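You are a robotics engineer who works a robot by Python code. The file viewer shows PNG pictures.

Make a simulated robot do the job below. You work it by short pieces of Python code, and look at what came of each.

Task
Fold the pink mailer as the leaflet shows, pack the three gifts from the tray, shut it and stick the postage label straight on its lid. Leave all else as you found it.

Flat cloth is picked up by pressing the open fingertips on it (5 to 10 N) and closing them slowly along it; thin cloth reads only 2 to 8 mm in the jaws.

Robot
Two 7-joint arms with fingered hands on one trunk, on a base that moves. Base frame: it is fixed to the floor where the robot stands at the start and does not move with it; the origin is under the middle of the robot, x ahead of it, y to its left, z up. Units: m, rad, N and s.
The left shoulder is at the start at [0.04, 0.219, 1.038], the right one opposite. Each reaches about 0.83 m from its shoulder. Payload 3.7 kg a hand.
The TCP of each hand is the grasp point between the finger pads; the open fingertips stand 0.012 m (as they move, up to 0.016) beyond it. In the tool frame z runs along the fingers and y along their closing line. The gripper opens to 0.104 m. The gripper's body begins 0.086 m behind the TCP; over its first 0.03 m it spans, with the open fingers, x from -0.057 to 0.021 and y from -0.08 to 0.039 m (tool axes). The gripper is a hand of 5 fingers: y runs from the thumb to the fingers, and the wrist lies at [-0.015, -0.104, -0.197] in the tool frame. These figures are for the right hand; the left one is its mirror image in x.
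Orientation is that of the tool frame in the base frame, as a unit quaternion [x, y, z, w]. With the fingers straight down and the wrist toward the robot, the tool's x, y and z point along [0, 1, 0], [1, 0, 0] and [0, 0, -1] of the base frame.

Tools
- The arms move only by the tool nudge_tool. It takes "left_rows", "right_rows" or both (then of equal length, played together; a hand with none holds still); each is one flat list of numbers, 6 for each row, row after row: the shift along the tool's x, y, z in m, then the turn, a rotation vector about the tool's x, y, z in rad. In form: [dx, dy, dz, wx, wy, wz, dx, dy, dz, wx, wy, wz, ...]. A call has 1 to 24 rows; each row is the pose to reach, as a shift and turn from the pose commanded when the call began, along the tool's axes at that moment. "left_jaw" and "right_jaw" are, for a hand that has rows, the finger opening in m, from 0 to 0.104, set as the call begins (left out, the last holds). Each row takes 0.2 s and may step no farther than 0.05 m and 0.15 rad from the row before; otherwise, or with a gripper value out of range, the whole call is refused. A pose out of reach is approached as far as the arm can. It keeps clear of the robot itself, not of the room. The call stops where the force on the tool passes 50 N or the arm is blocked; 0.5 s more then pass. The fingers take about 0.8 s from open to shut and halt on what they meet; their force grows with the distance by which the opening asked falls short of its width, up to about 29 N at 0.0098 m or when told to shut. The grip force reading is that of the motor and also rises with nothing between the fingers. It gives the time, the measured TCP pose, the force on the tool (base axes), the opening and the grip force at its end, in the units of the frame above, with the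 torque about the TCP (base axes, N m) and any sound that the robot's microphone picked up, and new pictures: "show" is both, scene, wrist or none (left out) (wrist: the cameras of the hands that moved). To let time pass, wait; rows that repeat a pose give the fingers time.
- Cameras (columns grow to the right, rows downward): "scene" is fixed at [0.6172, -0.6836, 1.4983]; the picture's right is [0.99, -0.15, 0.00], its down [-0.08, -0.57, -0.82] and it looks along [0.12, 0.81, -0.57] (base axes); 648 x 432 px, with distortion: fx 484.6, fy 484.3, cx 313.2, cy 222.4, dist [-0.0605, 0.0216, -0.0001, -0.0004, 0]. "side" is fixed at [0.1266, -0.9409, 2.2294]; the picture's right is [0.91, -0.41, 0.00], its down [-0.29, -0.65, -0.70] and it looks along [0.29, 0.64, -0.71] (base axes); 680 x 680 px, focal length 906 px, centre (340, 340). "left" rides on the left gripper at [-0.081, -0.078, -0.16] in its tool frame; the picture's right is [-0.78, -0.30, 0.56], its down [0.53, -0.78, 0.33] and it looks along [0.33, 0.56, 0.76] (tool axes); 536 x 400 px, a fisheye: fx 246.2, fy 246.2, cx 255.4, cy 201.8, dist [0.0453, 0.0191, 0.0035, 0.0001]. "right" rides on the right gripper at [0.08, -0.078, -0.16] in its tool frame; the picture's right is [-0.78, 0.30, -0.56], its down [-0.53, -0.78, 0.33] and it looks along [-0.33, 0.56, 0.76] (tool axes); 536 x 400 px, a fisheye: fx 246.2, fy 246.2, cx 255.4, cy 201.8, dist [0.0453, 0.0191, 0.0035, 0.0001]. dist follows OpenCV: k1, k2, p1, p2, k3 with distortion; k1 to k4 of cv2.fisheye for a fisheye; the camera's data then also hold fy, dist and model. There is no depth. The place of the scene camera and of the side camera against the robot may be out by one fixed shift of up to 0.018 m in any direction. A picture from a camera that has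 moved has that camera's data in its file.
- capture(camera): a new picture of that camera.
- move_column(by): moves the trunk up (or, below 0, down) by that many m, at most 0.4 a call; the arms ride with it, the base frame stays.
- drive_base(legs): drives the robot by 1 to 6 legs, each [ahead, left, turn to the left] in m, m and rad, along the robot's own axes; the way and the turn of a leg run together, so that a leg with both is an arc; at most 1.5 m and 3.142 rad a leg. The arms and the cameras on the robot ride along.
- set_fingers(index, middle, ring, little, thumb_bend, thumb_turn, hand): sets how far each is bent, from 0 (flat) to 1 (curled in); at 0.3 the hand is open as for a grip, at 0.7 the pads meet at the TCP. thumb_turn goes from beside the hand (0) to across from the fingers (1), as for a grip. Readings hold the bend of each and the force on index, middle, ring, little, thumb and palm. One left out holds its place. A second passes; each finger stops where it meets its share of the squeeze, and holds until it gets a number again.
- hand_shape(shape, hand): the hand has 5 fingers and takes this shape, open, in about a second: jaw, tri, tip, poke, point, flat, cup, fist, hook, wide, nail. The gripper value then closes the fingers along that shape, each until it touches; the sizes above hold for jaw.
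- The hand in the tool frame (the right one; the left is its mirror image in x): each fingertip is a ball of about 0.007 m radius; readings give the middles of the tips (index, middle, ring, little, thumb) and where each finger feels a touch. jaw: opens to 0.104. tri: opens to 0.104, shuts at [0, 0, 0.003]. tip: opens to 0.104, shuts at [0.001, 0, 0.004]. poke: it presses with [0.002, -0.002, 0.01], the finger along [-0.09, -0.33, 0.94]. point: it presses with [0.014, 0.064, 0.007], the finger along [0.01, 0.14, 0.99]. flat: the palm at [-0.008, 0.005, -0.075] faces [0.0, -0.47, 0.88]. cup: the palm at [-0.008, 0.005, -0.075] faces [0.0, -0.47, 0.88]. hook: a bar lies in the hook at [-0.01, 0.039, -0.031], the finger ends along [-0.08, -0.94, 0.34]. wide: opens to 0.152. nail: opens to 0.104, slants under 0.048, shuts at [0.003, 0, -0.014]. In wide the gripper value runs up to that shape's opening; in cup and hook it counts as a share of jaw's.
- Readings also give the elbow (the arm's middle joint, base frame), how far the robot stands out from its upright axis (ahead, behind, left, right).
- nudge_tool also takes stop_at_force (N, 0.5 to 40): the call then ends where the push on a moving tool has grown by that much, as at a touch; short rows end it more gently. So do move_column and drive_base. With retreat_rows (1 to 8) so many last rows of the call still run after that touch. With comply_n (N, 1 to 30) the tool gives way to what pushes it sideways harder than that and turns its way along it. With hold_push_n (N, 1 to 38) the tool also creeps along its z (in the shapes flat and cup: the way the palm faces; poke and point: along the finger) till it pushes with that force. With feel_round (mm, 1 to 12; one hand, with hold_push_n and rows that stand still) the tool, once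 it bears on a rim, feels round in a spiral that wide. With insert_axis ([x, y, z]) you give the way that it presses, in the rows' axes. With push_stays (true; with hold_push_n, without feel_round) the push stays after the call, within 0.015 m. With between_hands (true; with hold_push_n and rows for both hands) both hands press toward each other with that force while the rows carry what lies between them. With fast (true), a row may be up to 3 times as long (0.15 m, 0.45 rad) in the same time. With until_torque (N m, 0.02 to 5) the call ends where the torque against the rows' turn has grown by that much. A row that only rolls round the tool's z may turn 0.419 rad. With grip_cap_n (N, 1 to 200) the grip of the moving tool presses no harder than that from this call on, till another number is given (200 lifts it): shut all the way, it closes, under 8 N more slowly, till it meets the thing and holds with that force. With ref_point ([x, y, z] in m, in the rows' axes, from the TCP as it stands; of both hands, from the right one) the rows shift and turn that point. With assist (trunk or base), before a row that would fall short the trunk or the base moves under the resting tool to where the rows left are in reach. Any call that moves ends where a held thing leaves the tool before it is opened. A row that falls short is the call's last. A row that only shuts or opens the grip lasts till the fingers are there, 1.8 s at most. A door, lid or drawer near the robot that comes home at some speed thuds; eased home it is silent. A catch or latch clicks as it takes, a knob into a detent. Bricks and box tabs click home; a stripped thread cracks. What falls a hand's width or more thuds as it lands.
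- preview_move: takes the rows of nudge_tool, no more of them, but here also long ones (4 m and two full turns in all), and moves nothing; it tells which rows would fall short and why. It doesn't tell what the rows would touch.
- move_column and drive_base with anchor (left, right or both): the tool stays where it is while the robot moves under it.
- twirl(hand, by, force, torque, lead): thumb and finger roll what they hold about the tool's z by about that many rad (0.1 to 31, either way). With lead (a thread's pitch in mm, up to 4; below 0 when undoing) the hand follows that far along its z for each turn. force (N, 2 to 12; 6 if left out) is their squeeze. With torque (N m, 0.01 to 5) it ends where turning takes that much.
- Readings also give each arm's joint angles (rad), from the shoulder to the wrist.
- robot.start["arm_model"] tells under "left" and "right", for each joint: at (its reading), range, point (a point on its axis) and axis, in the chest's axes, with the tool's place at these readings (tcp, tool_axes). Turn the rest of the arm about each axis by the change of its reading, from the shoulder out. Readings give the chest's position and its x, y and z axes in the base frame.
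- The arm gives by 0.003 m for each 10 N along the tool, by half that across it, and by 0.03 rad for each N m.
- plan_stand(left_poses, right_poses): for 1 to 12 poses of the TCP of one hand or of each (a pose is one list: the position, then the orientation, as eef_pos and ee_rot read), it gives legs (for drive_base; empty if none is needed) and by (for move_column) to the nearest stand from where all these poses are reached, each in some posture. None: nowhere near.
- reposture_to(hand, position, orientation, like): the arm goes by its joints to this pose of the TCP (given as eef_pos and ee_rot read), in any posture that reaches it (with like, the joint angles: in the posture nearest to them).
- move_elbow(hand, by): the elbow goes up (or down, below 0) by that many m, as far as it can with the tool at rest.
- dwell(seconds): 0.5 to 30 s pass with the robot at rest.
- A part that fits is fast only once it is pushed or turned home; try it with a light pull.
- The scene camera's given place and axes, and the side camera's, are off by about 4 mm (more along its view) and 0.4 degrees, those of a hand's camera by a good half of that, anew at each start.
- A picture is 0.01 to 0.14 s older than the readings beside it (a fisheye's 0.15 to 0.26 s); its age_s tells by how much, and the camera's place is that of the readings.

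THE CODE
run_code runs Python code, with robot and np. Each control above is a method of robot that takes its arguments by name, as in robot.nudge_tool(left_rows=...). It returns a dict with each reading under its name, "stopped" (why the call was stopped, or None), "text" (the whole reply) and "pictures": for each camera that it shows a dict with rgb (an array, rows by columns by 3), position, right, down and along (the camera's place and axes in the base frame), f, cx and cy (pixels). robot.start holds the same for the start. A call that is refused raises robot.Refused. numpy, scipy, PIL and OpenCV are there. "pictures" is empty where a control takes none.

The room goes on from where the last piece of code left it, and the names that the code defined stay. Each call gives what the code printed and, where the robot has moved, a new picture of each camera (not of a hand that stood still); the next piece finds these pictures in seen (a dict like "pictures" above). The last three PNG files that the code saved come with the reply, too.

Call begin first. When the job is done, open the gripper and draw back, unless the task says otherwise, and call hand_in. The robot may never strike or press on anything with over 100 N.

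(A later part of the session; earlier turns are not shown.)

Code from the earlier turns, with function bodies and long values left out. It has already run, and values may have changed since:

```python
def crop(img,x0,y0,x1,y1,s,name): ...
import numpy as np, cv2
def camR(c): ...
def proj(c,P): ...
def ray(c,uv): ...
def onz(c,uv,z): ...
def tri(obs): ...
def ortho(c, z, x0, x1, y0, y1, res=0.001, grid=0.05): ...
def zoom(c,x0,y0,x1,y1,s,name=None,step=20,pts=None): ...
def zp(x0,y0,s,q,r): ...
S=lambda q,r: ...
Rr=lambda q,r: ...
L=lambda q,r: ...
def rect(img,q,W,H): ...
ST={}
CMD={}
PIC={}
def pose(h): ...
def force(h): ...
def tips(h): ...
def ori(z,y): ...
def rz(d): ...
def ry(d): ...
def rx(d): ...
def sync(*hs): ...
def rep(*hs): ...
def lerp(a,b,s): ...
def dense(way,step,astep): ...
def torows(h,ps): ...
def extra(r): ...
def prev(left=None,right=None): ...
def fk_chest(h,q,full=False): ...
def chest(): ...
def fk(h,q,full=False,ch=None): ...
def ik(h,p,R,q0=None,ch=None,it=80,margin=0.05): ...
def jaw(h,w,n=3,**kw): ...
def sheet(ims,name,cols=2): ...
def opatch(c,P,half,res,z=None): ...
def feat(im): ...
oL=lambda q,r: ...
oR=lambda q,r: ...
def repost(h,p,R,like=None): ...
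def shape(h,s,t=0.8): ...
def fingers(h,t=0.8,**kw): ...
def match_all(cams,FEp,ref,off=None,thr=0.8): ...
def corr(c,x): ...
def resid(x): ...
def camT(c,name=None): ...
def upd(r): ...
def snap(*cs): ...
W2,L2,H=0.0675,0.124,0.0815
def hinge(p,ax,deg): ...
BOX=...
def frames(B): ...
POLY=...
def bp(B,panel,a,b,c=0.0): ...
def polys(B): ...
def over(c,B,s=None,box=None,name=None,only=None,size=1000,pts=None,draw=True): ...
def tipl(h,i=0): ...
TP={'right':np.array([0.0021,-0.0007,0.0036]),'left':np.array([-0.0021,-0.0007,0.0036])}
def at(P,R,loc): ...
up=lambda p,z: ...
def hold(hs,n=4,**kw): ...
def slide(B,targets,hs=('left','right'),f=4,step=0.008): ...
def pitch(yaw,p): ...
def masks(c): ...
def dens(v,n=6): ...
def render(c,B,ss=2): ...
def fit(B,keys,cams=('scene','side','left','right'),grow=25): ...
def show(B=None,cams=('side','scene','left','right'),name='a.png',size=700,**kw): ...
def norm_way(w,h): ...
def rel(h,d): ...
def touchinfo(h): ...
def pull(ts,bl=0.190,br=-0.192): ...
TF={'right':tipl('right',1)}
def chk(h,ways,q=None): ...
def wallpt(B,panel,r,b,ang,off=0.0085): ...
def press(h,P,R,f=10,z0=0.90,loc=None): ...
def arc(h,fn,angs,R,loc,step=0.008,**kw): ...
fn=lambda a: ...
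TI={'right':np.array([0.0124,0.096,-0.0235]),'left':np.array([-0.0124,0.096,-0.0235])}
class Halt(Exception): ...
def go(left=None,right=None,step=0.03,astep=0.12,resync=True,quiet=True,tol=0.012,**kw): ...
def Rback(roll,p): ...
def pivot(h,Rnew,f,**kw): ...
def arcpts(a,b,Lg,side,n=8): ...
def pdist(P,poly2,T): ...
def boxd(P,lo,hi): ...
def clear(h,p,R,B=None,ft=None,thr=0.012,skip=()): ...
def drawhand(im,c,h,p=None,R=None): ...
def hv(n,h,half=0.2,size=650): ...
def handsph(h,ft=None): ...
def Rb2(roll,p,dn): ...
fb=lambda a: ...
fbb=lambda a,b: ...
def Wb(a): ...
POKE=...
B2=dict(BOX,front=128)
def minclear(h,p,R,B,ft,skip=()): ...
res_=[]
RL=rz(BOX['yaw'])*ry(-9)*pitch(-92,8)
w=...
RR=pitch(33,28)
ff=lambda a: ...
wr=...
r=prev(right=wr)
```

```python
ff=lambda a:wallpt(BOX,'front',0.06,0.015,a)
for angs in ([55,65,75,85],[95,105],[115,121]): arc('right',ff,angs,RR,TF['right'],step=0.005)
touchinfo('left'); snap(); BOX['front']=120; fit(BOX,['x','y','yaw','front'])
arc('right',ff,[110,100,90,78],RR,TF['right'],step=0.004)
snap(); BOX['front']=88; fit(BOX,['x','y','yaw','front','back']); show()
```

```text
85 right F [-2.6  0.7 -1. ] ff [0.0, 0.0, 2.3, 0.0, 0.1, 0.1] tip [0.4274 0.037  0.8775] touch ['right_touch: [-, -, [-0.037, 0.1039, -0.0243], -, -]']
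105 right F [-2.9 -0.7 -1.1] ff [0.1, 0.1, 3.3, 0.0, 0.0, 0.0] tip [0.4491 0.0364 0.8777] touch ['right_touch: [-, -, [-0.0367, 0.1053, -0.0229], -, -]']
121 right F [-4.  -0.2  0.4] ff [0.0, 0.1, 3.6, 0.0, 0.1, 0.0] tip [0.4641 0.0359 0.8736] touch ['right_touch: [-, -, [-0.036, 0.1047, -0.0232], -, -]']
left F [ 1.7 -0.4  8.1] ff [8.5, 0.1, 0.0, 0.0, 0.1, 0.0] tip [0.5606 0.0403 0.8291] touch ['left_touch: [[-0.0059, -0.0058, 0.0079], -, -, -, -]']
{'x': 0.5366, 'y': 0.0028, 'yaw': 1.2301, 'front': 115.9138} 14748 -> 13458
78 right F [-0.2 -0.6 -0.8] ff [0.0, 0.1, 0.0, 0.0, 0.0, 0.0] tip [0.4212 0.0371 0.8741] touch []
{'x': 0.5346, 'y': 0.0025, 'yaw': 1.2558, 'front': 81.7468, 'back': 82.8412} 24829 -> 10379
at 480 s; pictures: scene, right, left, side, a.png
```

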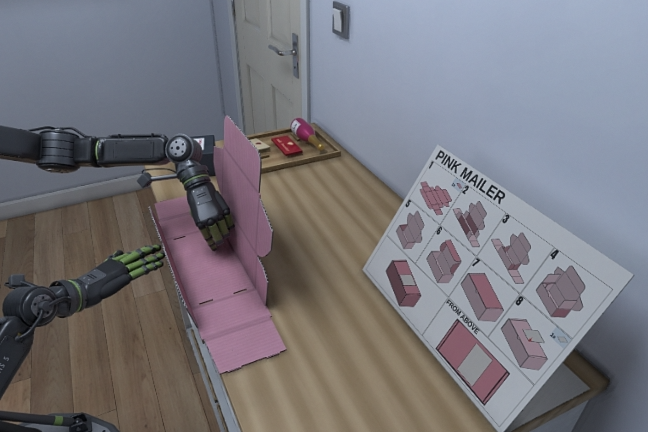

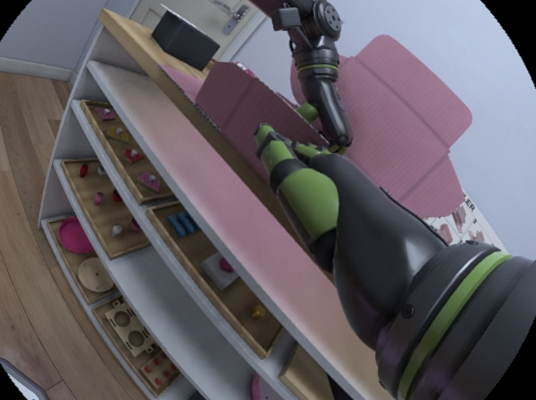

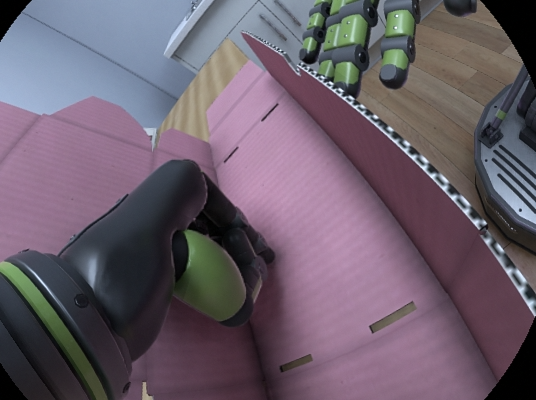

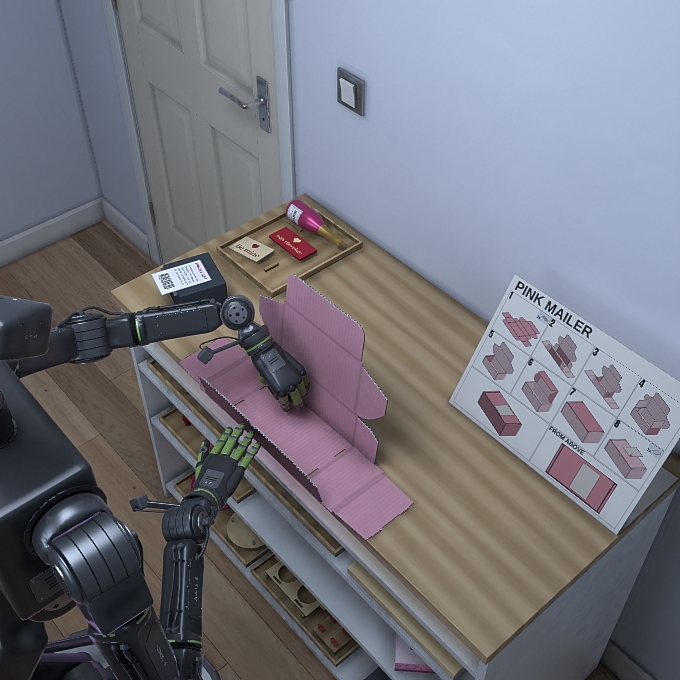

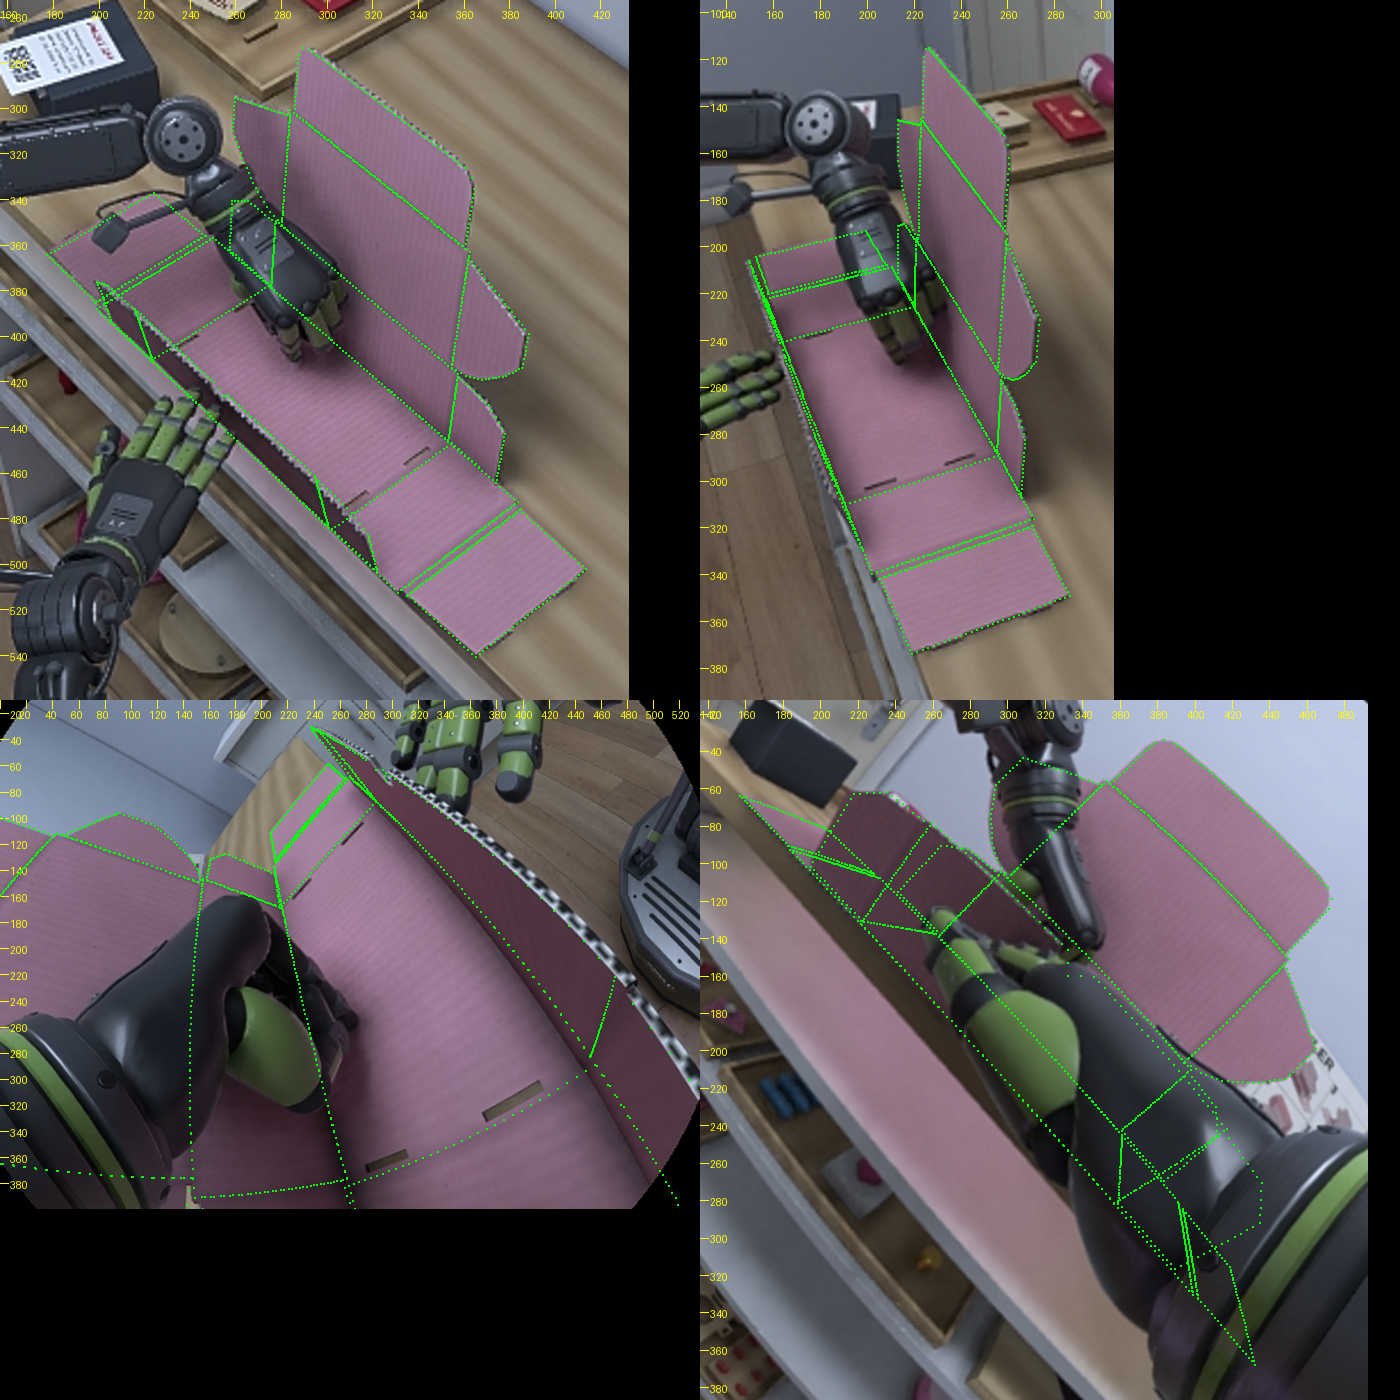

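```python
for angs in ([90,100,110,120],[126],[130]): arc('right',ff,angs,RR,TF['right'],step=0.005)
touchinfo('left'); snap(); BOX['front']=124; fit(BOX,['x','y','yaw','front'])
arc('right',ff,[120,110,100,90,80],RR,TF['right'],step=0.004)
snap(); BOX['front']=89; fit(BOX,['x','y','yaw','front','back']); show(cams=('left','scene'))
```

```text
120 right F [-1.5 -0.2  1.9] ff [0.0, 0.1, 2.4, 0.0, 0.0, 0.1] tip [0.4621 0.0377 0.8761] touch ['right_touch: [-, -, [-0.037, 0.1062, -0.0248], -, -]']
126 right F [-1.8  0.1  2.9] ff [0.0, 0.0, 3.4, 0.0, 0.0, 0.0] tip [0.4665 0.036  0.8696] touch ['right_touch: [-, -, [-0.0364, 0.1042, -0.0233], -, -]']
130 right F [-2.5 -0.4  3.5] ff [0.0, 0.0, 3.5, 0.0, 0.0, 0.1] tip [0.4717 0.0368 0.8704] touch ['right_touch: [-, -, [-0.0372, 0.1019, -0.0205], -, -]']
left F [ 2.  -2.4  8.5] ff [9.2, 0.0, 0.1, 0.1, 0.1, 0.1] tip [0.5616 0.0316 0.8312] touch ['left_touch: [[-0.0045, 0.0017, 0.0095], -, -, -, -]']
{'x': 0.5365, 'y': 0.0036, 'yaw': 0.9282, 'front': 123.2871} 13219 -> 12456
80 right F [ 0.1 -0.7  0.5] ff [0.0, 0.1, 0.1, 0.1, 0.1, 0.0] tip [0.423  0.0388 0.8766] touch []
{'x': 0.5382, 'y': 0.0039, 'yaw': 0.9212, 'front': 88.9613, 'back': 83.711} 15280 -> 14544
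at 488 s; pictures: scene, side, a.png
```

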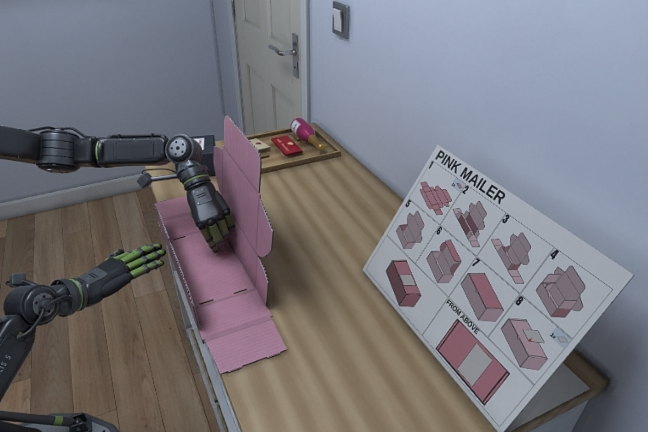

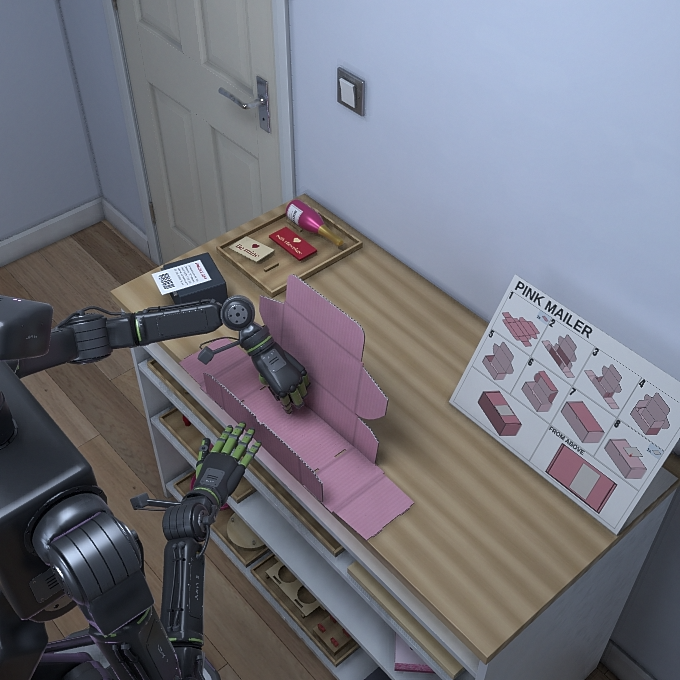

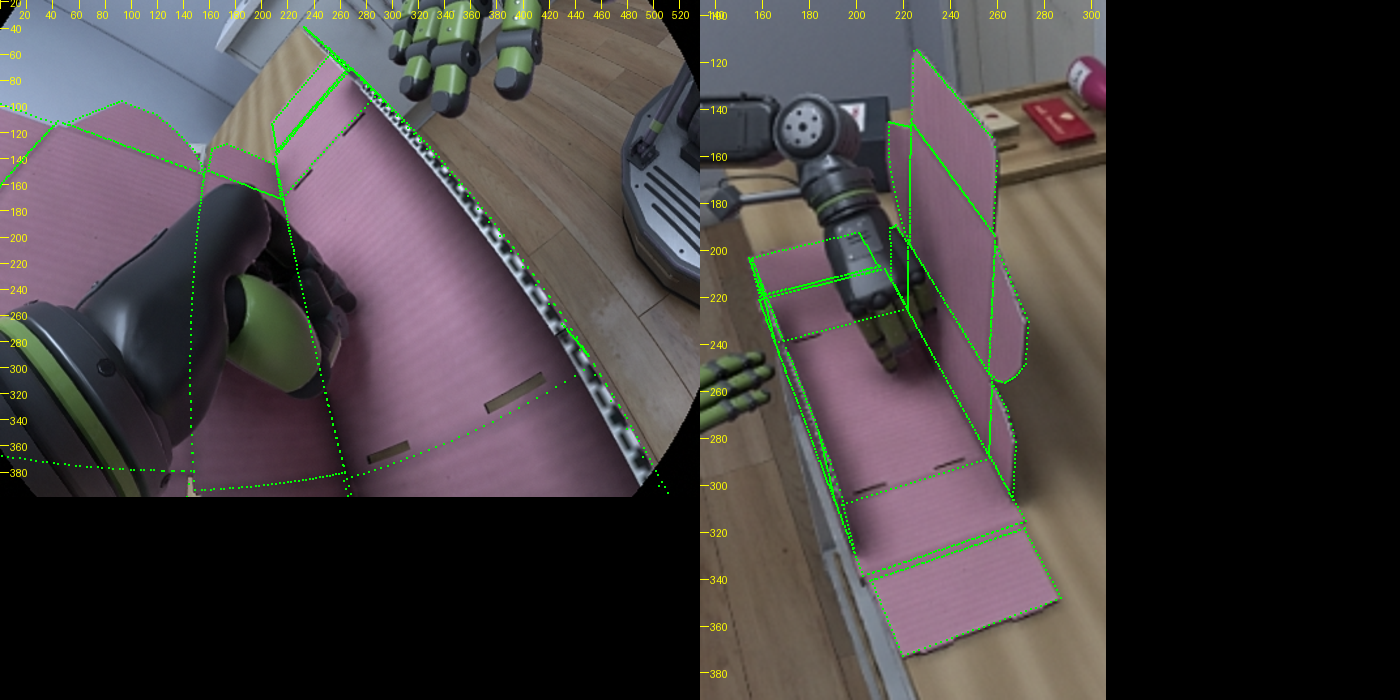

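```python
sync(); go(left=[rel('left',[-0.003,0,0.008]),rel('left',[-0.02,0,0.02])],step=0.005); go(left=[rel('left',[0,0,0.11]),rel('left',[-0.10,0.06,0.16])])
go(right=[at([0.43,0.0,0.94],pitch(38,28),TF['right']),at([0.48,-0.08,0.99],pitch(50,24),TF['right']),at([0.48,-0.22,1.02],pitch(78,18),TF['right'])])
shape('right','poke',0.5); fingers('right',1.5,index=0.0); print(ST['right_fingertips'])
r=upd(robot.drive_base(legs=[[0.09,0.01,0]])); r=upd(robot.move_column(by=-0.045)); sync(); print(chest()[0]); rep()
snap(); fit(BOX,['x','y','yaw','front','back','lid']); show()
```

```text
[[0.009, 0.0578, 0.003], [-0.0087, -0.0037, -0.0471], [-0.025, -0.0071, -0.0566], [-0.0368, -0.0085, -0.0626], [0.0066, -0.0035, -0.0412]]
[ 0.087  -0.0085  1.124 ]
left p [0.5306 0.1013 0.9694] y [-0.05 -0.99  0.14] z [ 0.16 -0.15 -0.98] F [-0.3 -0.2  0.1] open 0.0003 grip 0.0 ff [0.0, 0.1, 0.0, 0.0, 0.0, 0.0] q [ 1.04  0.78 -0.77  1.88  1.7  -1.35 -0.72]
right p [ 0.5295 -0.3006  0.9194] y [0.2  0.93 0.31] z [ 0.07  0.31 -0.95] F [ 0.5 -0.1  0.3] open 0.0855 grip 0.1 ff [0.0, 0.1, 0.1, 0.1, 0.0, 0.0] q [ 0.67  1.14 -0.52  1.6   2.1  -1.32 -1.14]
{'x': 0.5372, 'y': 0.0034, 'yaw': 1.0597, 'front': 88.5651, 'back': 84.7537, 'lid': -2.1965} 5557 -> 4952
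at 504 s; pictures: scene, right, left, side, a.png
```

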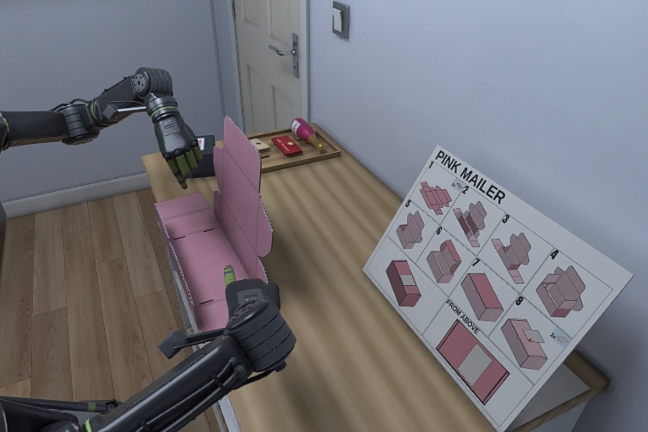

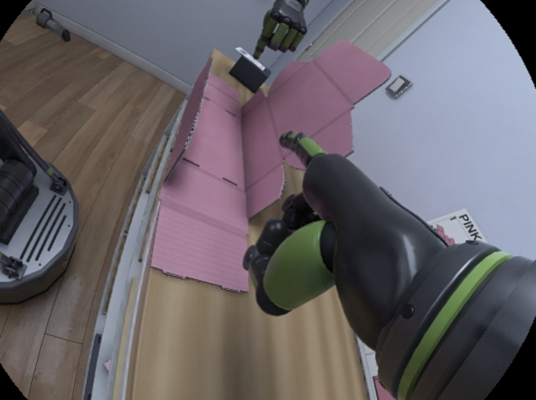

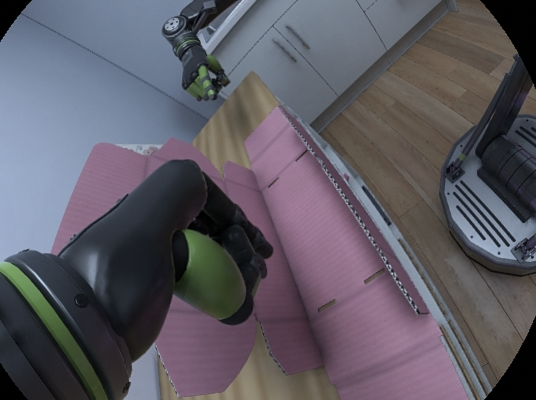

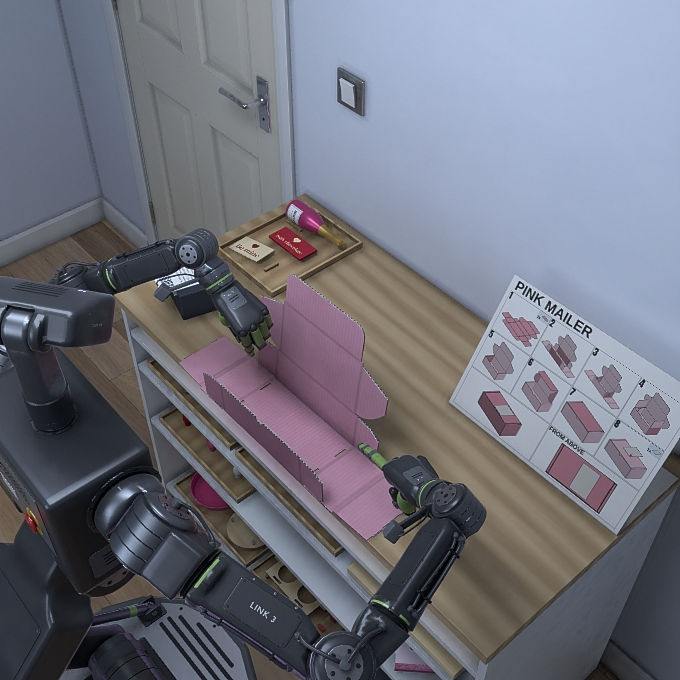

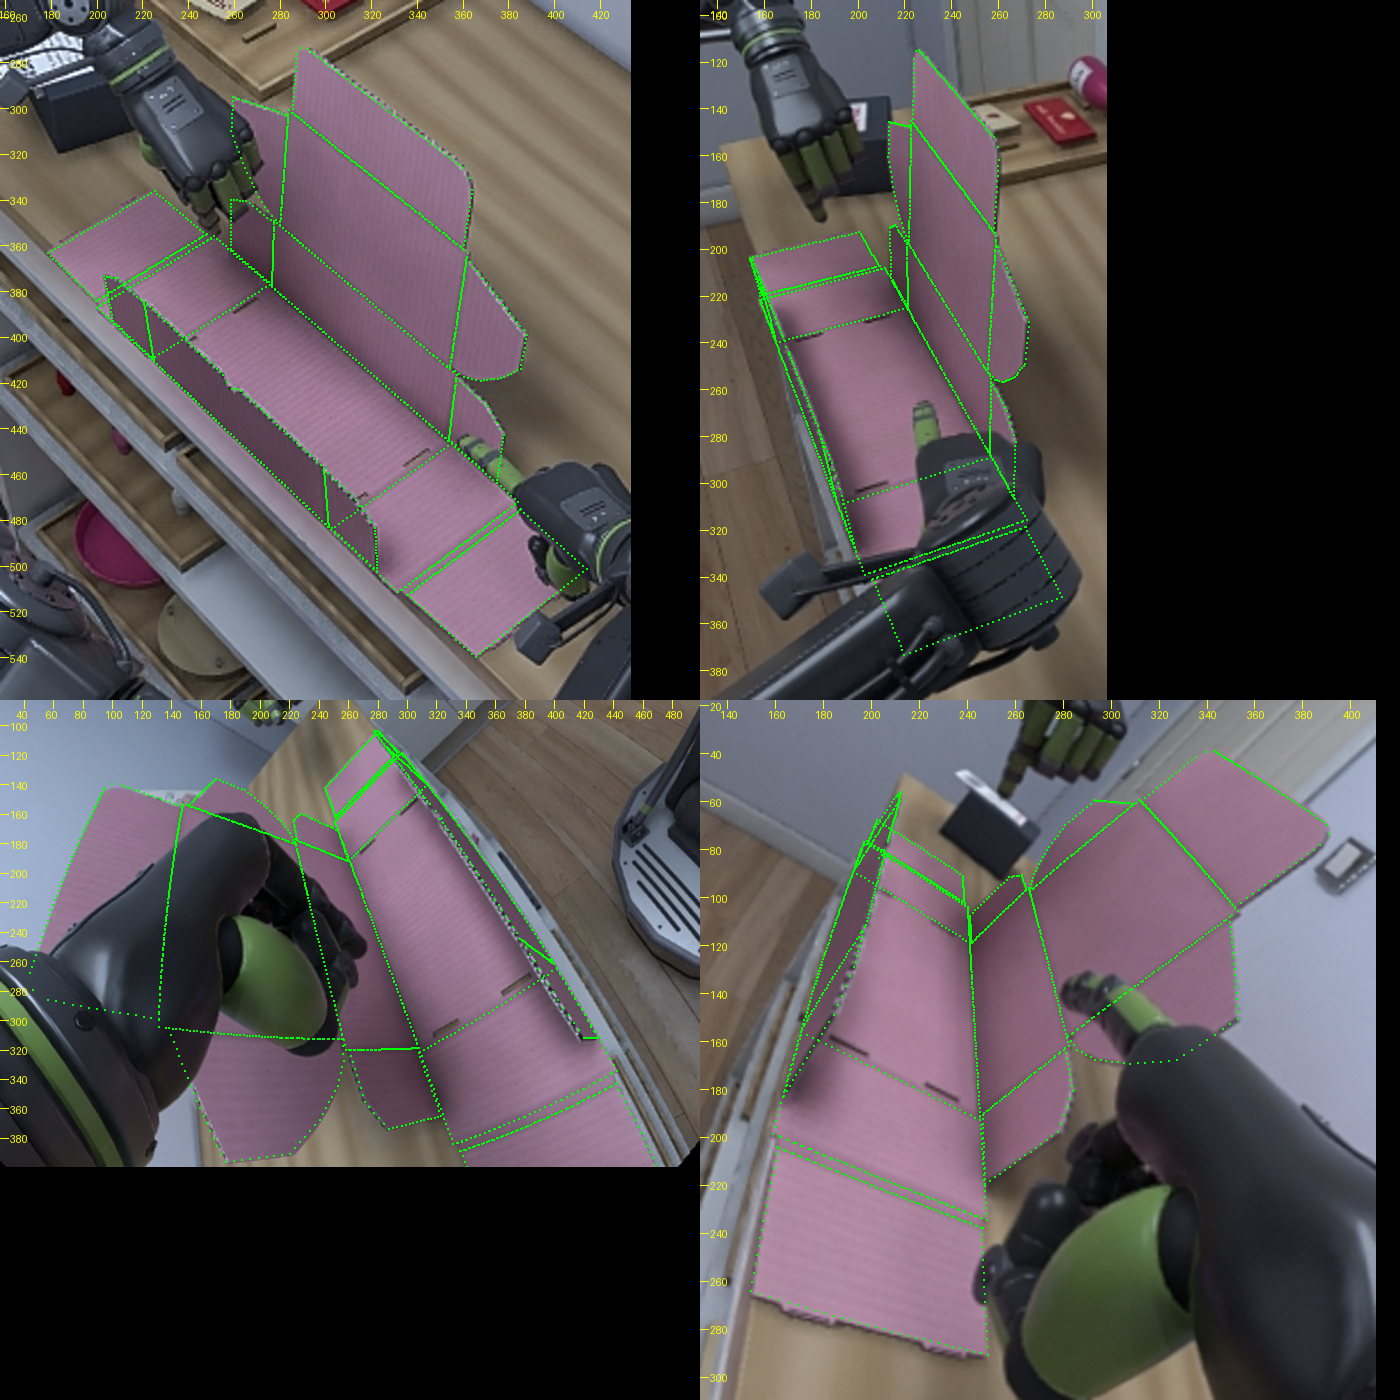

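```python
print(ST['right_fingertips'])
IDX={'right':np.array(ST['right_fingertips'])}; IDX['left']=IDX['right']*[-1,1,1]
def holdfloor(h,a=-0.012,b=0.02,f=9,yaw=80,p=10):
    s=1 if h=='right' else -1; R=rz(BOX['yaw'])*pitch(s*yaw,p)
    w=[at(bp(BOX,'floor',a,b,0.13),R,TP[h]),at(bp(BOX,'floor',a,b,0.018),R,TP[h])]
    for x in w: print('hold',clear(h,*x,skip=('floor',)))
    go(**{h:w}); go(**{h:at(bp(BOX,'floor',a,b,0.011),R,TP[h])},step=0.004); hold(h,7,hold_push_n=f); sync(h); touchinfo(h)
def tabpt(tab,ang,r=0.045,hh=0.040,off=0.0088):
    sa=-1 if tab[1]=='F' else 1; sb=1 if tab[2]=='L' else -1
    return bp(dict(BOX,front=90,back=90,**{tab:ang}),tab,sa*(W2+hh),sb*(0.1205+r),-off)
holdfloor('left')
RT_=rz(BOX['yaw'])*pitch(86,15)
for tab,Rr_ in (('tFR',rz(BOX['yaw'])*pitch(84,15)),('tBR',rz(BOX['yaw'])*pitch(94,15))):
    w=[at(tabpt(tab,a),Rr_,IDX['right'][0]) for a in (-12,0,45,90,128)]
    for x,a in zip(w,(0,0,45,90,128)): print(tab,a,clear('right',*x,dict(BOX,**{'tFR':92,tab:a}),thr=0.008))
    chk('right',w[::2])
```

```text
[[0.0119, 0.0955, -0.0248], [-0.0087, -0.0037, -0.0471], [-0.025, -0.0071, -0.0566], [-0.0368, -0.0085, -0.0626], [0.0066, -0.0035, -0.0412]]
hold 
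hold 
left F [ 0.3 -0.9  8.8] ff [8.6, 0.0, 0.0, 0.0, 0.1, 0.0] tip [0.5223 0.0219 0.8293] touch ['left_touch: [[-0.0052, 0.0026, 0.0104], -, -, -, -]']
tFR 0 tFR-index 7
tFR 0 tFR-index -2
tFR 45 tFR-indexT -1
tFR 90 tFR-indexT 0
tFR 128 tFR-indexT 1
right err 0.0000 q [ 0.39  1.15 -0.6   1.82  2.   -1.11 -1.26] elbow [ 0.19 -0.51  1.  ] wrist [ 0.46 -0.4   0.98]
right err 0.0000 q [ 0.53  1.02 -0.63  1.66  1.94 -1.21 -1.24] elbow [ 0.23 -0.49  0.98] wrist [ 0.5  -0.4   0.98]
right err 0.0002 q [ 0.62  0.89 -0.71  1.69  1.81 -1.16 -1.1 ] elbow [ 0.26 -0.47  0.96] wrist [ 0.52 -0.34  0.98]
tBR 0 tBR-index 4
tBR 0 tBR-index -5
tBR 45 tBR-indexT -2
tBR 90 tBR-indexT 0
tBR 128 tBR-indexT 2
right err 0.0002 q [ 1.08  0.51 -0.78  0.64  1.8  -1.62 -1.68] elbow [ 0.38 -0.37  1.  ] wrist [ 0.67 -0.39  0.98]
right err 0.0001 q [ 0.91  0.66 -0.74  1.03  1.85 -1.55 -1.51] elbow [ 0.34 -0.41  0.98] wrist [ 0.63 -0.39  0.98]
right err 0.0002 q [ 0.85  0.64 -0.76  1.23  1.82 -1.44 -1.35] elbow [ 0.33 -0.41  0.96] wrist [ 0.61 -0.33  0.98]
at 509 s; pictures: scene, left, side
```

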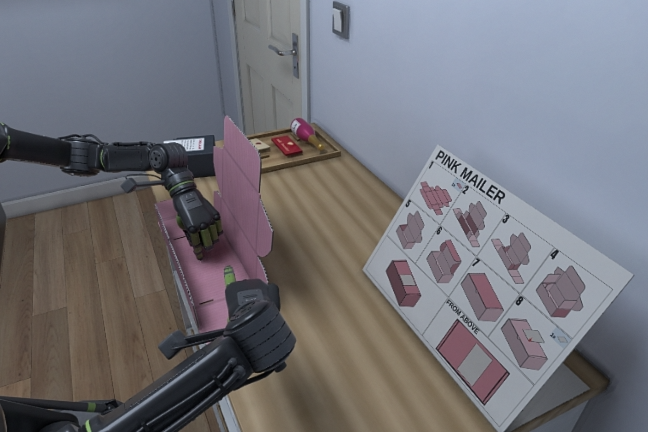

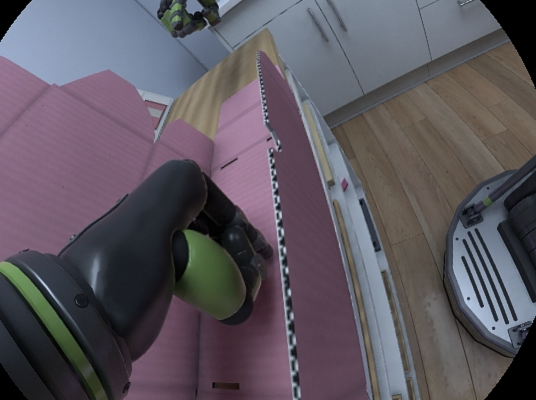

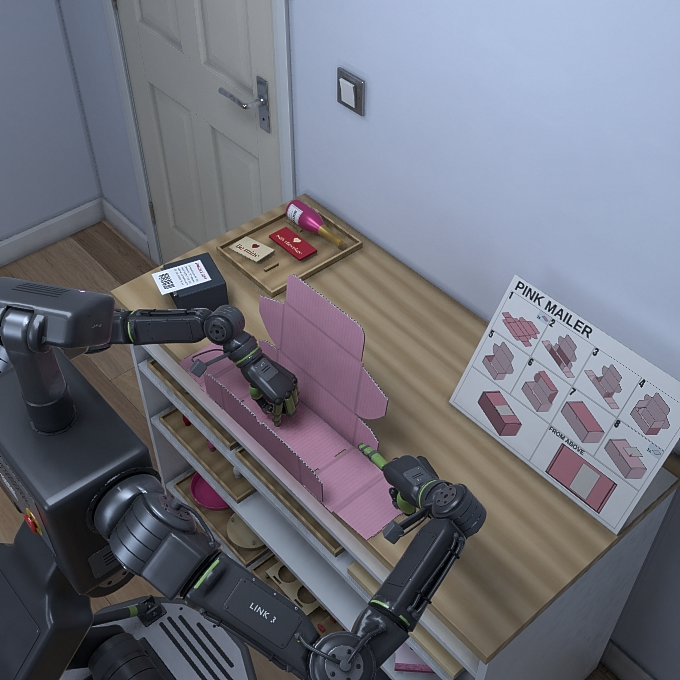

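```python
def Rtab(tab):
    s=1 if tab[2]=='R' else -1
    return rz(BOX['yaw'])*pitch(s*(84 if tab[1]=='F' else 94),15)
def tabstart(tab):
    h='right' if tab[2]=='R' else 'left'; s=1 if h=='left' else -1; P=tabpt(tab,-16); d=rz(BOX['yaw']).apply([0,s,0])
    w=[at(P+d*0.05+[0,0,0.05],Rtab(tab),IDX[h][0]),at(P+d*0.04,Rtab(tab),IDX[h][0]),at(P,Rtab(tab),IDX[h][0])]
    for x in w: print('start',clear(h,*x))
    return h,w
def tabfold(tab,angs,step=0.005):
    h='right' if tab[2]=='R' else 'left'; arc(h,lambda a:tabpt(tab,a),angs,Rtab(tab),IDX[h][0],step=step)
h,w=tabstart('tFR'); go(right=w)
tabfold('tFR',[0,15,30]); tabfold('tFR',[45,60,75,90]); tabfold('tFR',[105,118,128])
snap(); BOX['tFR']=125; fit(BOX,['tFR','front']); a=over(PIC['left'],BOX,only=['tFR','front','oR','tBR'],size=700)
tabfold('tFR',[115,100,85,72]); snap(); BOX['tFR']=90; fit(BOX,['tFR','front','x','y','yaw'])
sheet([a]+[over(PIC[n],BOX,only=['tFR','oR','tBR'],size=700) for n in ('left','right','side')],'a.png')
```

```text
start 
start 
start tFR-index 10
30 right F [-1.5 -0.5 -0.7] ff [1.3, 0.0, 0.1, 0.1, 0.1, 0.0] tip [ 0.4861 -0.1599  0.864 ] touch ['right_touch: [[0.0082, 0.103, -0.0276], -, -, -, -]']
90 right F [-2.5 -0.5  1.2] ff [3.2, 0.1, 0.1, 0.0, 0.0, 0.1] tip [ 0.5221 -0.1194  0.8716] touch ['right_touch: [[0.0013, 0.1057, -0.033], -, -, -, -]']
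128 right F [-0.8 -6.3  0.4] ff [1.8, 6.1, 0.0, 0.0, 0.0, 0.0] tip [ 0.5095 -0.1011  0.8562] touch ['right_touch: [[0.0108, 0.0979, -0.0202], [-0.0088, 0.0379, -0.0278], -, -, -]']
{'tFR': 64.7527, 'front': 109.8216} 65115 -> 64770
72 right F [-0.5  0.2  0.3] ff [0.0, 0.0, 0.0, 0.0, 0.0, 0.0] tip [ 0.5149 -0.1397  0.8599] touch []
{'tFR': 63.011, 'front': 78.5095, 'x': 0.5542, 'y': 0.0342, 'yaw': 14.21} 56425 -> 8697
at 522 s; pictures: scene, right, side, a.png
```

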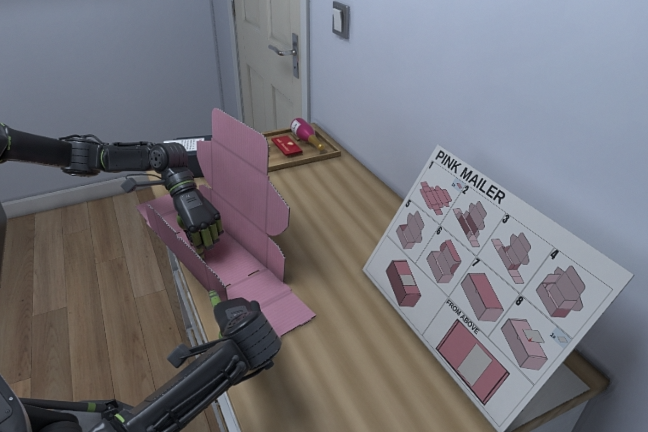

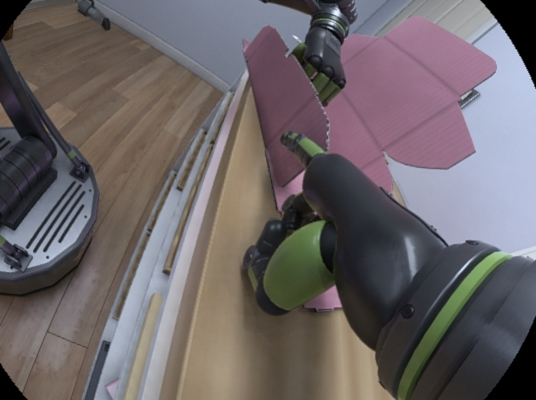

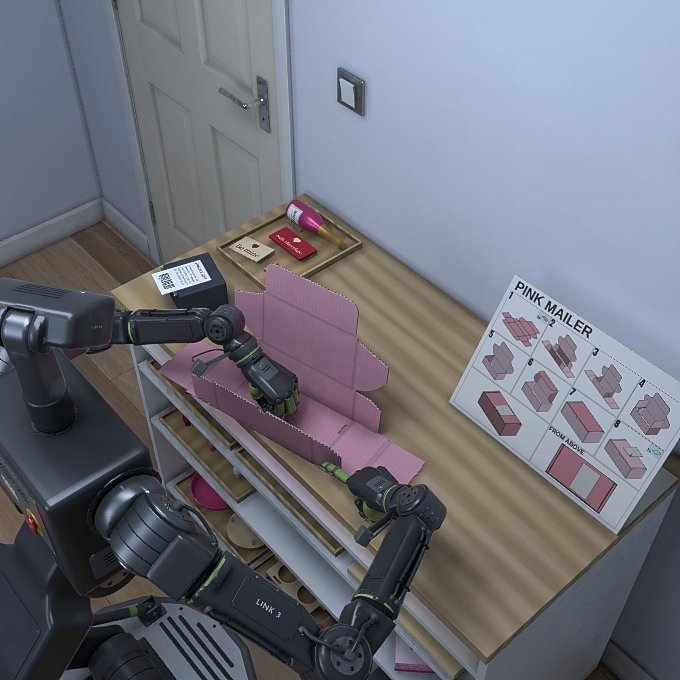

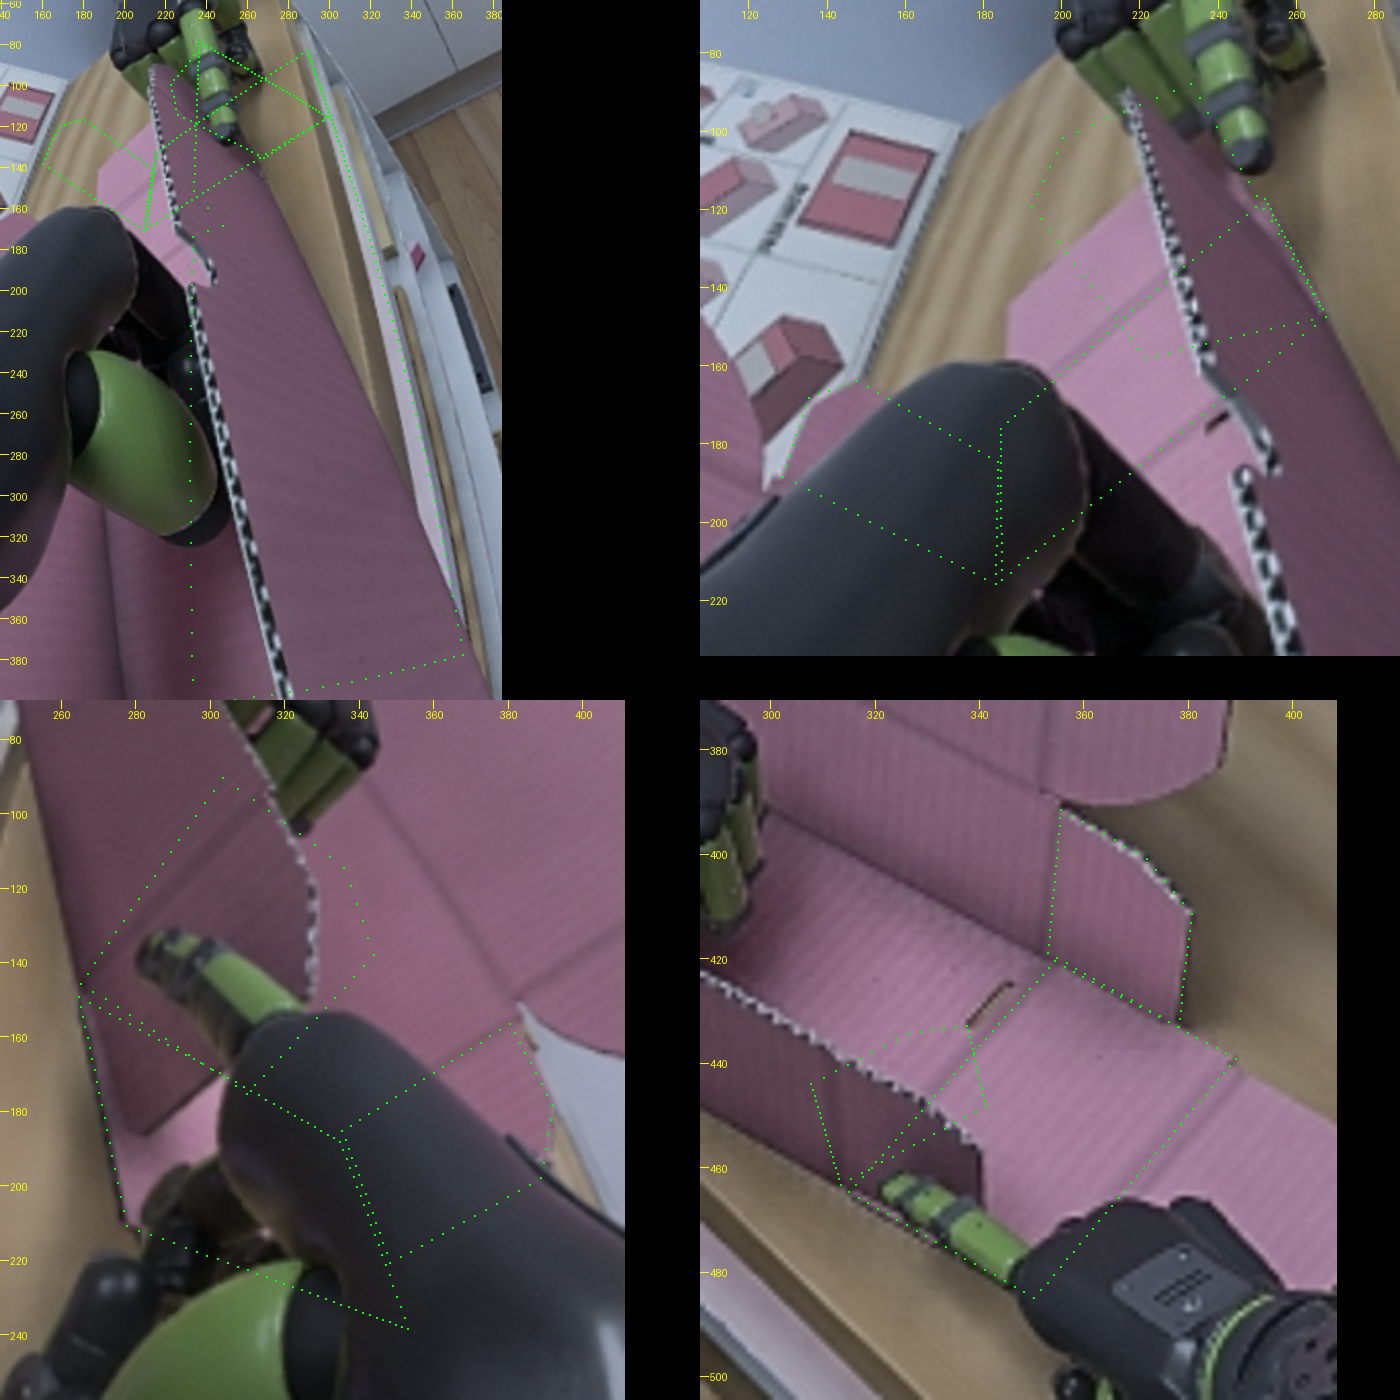

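```python
sync('right'); go(right=[rel('right',[-0.012,-0.01,0.0]),rel('right',[-0.015,-0.08,0.05])],step=0.01)
sync('left'); go(left=[rel('left',[0,0,0.01]),(CMD['left'][0]+[0.012,0,0.03],rz(8)*CMD['left'][1])],step=0.005); touchinfo('left')
snap(); BOX.update(tFR=10,front=95); fit(BOX,['tFR','front','x','y','yaw']); fit(BOX,['tFR','front','x','y','yaw','back','lid']); show()
```

```text
left F [0.3 0.  0.5] ff [0.0, 0.0, 0.0, 0.1, 0.1, 0.1] tip [0.5384 0.0216 0.8548] touch []
{'tFR': 14.6347, 'front': 90.4217, 'x': 0.5544, 'y': 0.0367, 'yaw': 14.22} 7443 -> 7115
{'tFR': 19.361, 'front': 89.9228, 'x': 0.555, 'y': 0.0356, 'yaw': 14.3477, 'back': 85.2662, 'lid': -1.9578} 7124 -> 6835
at 527 s; pictures: scene, right, left, side, a.png
```

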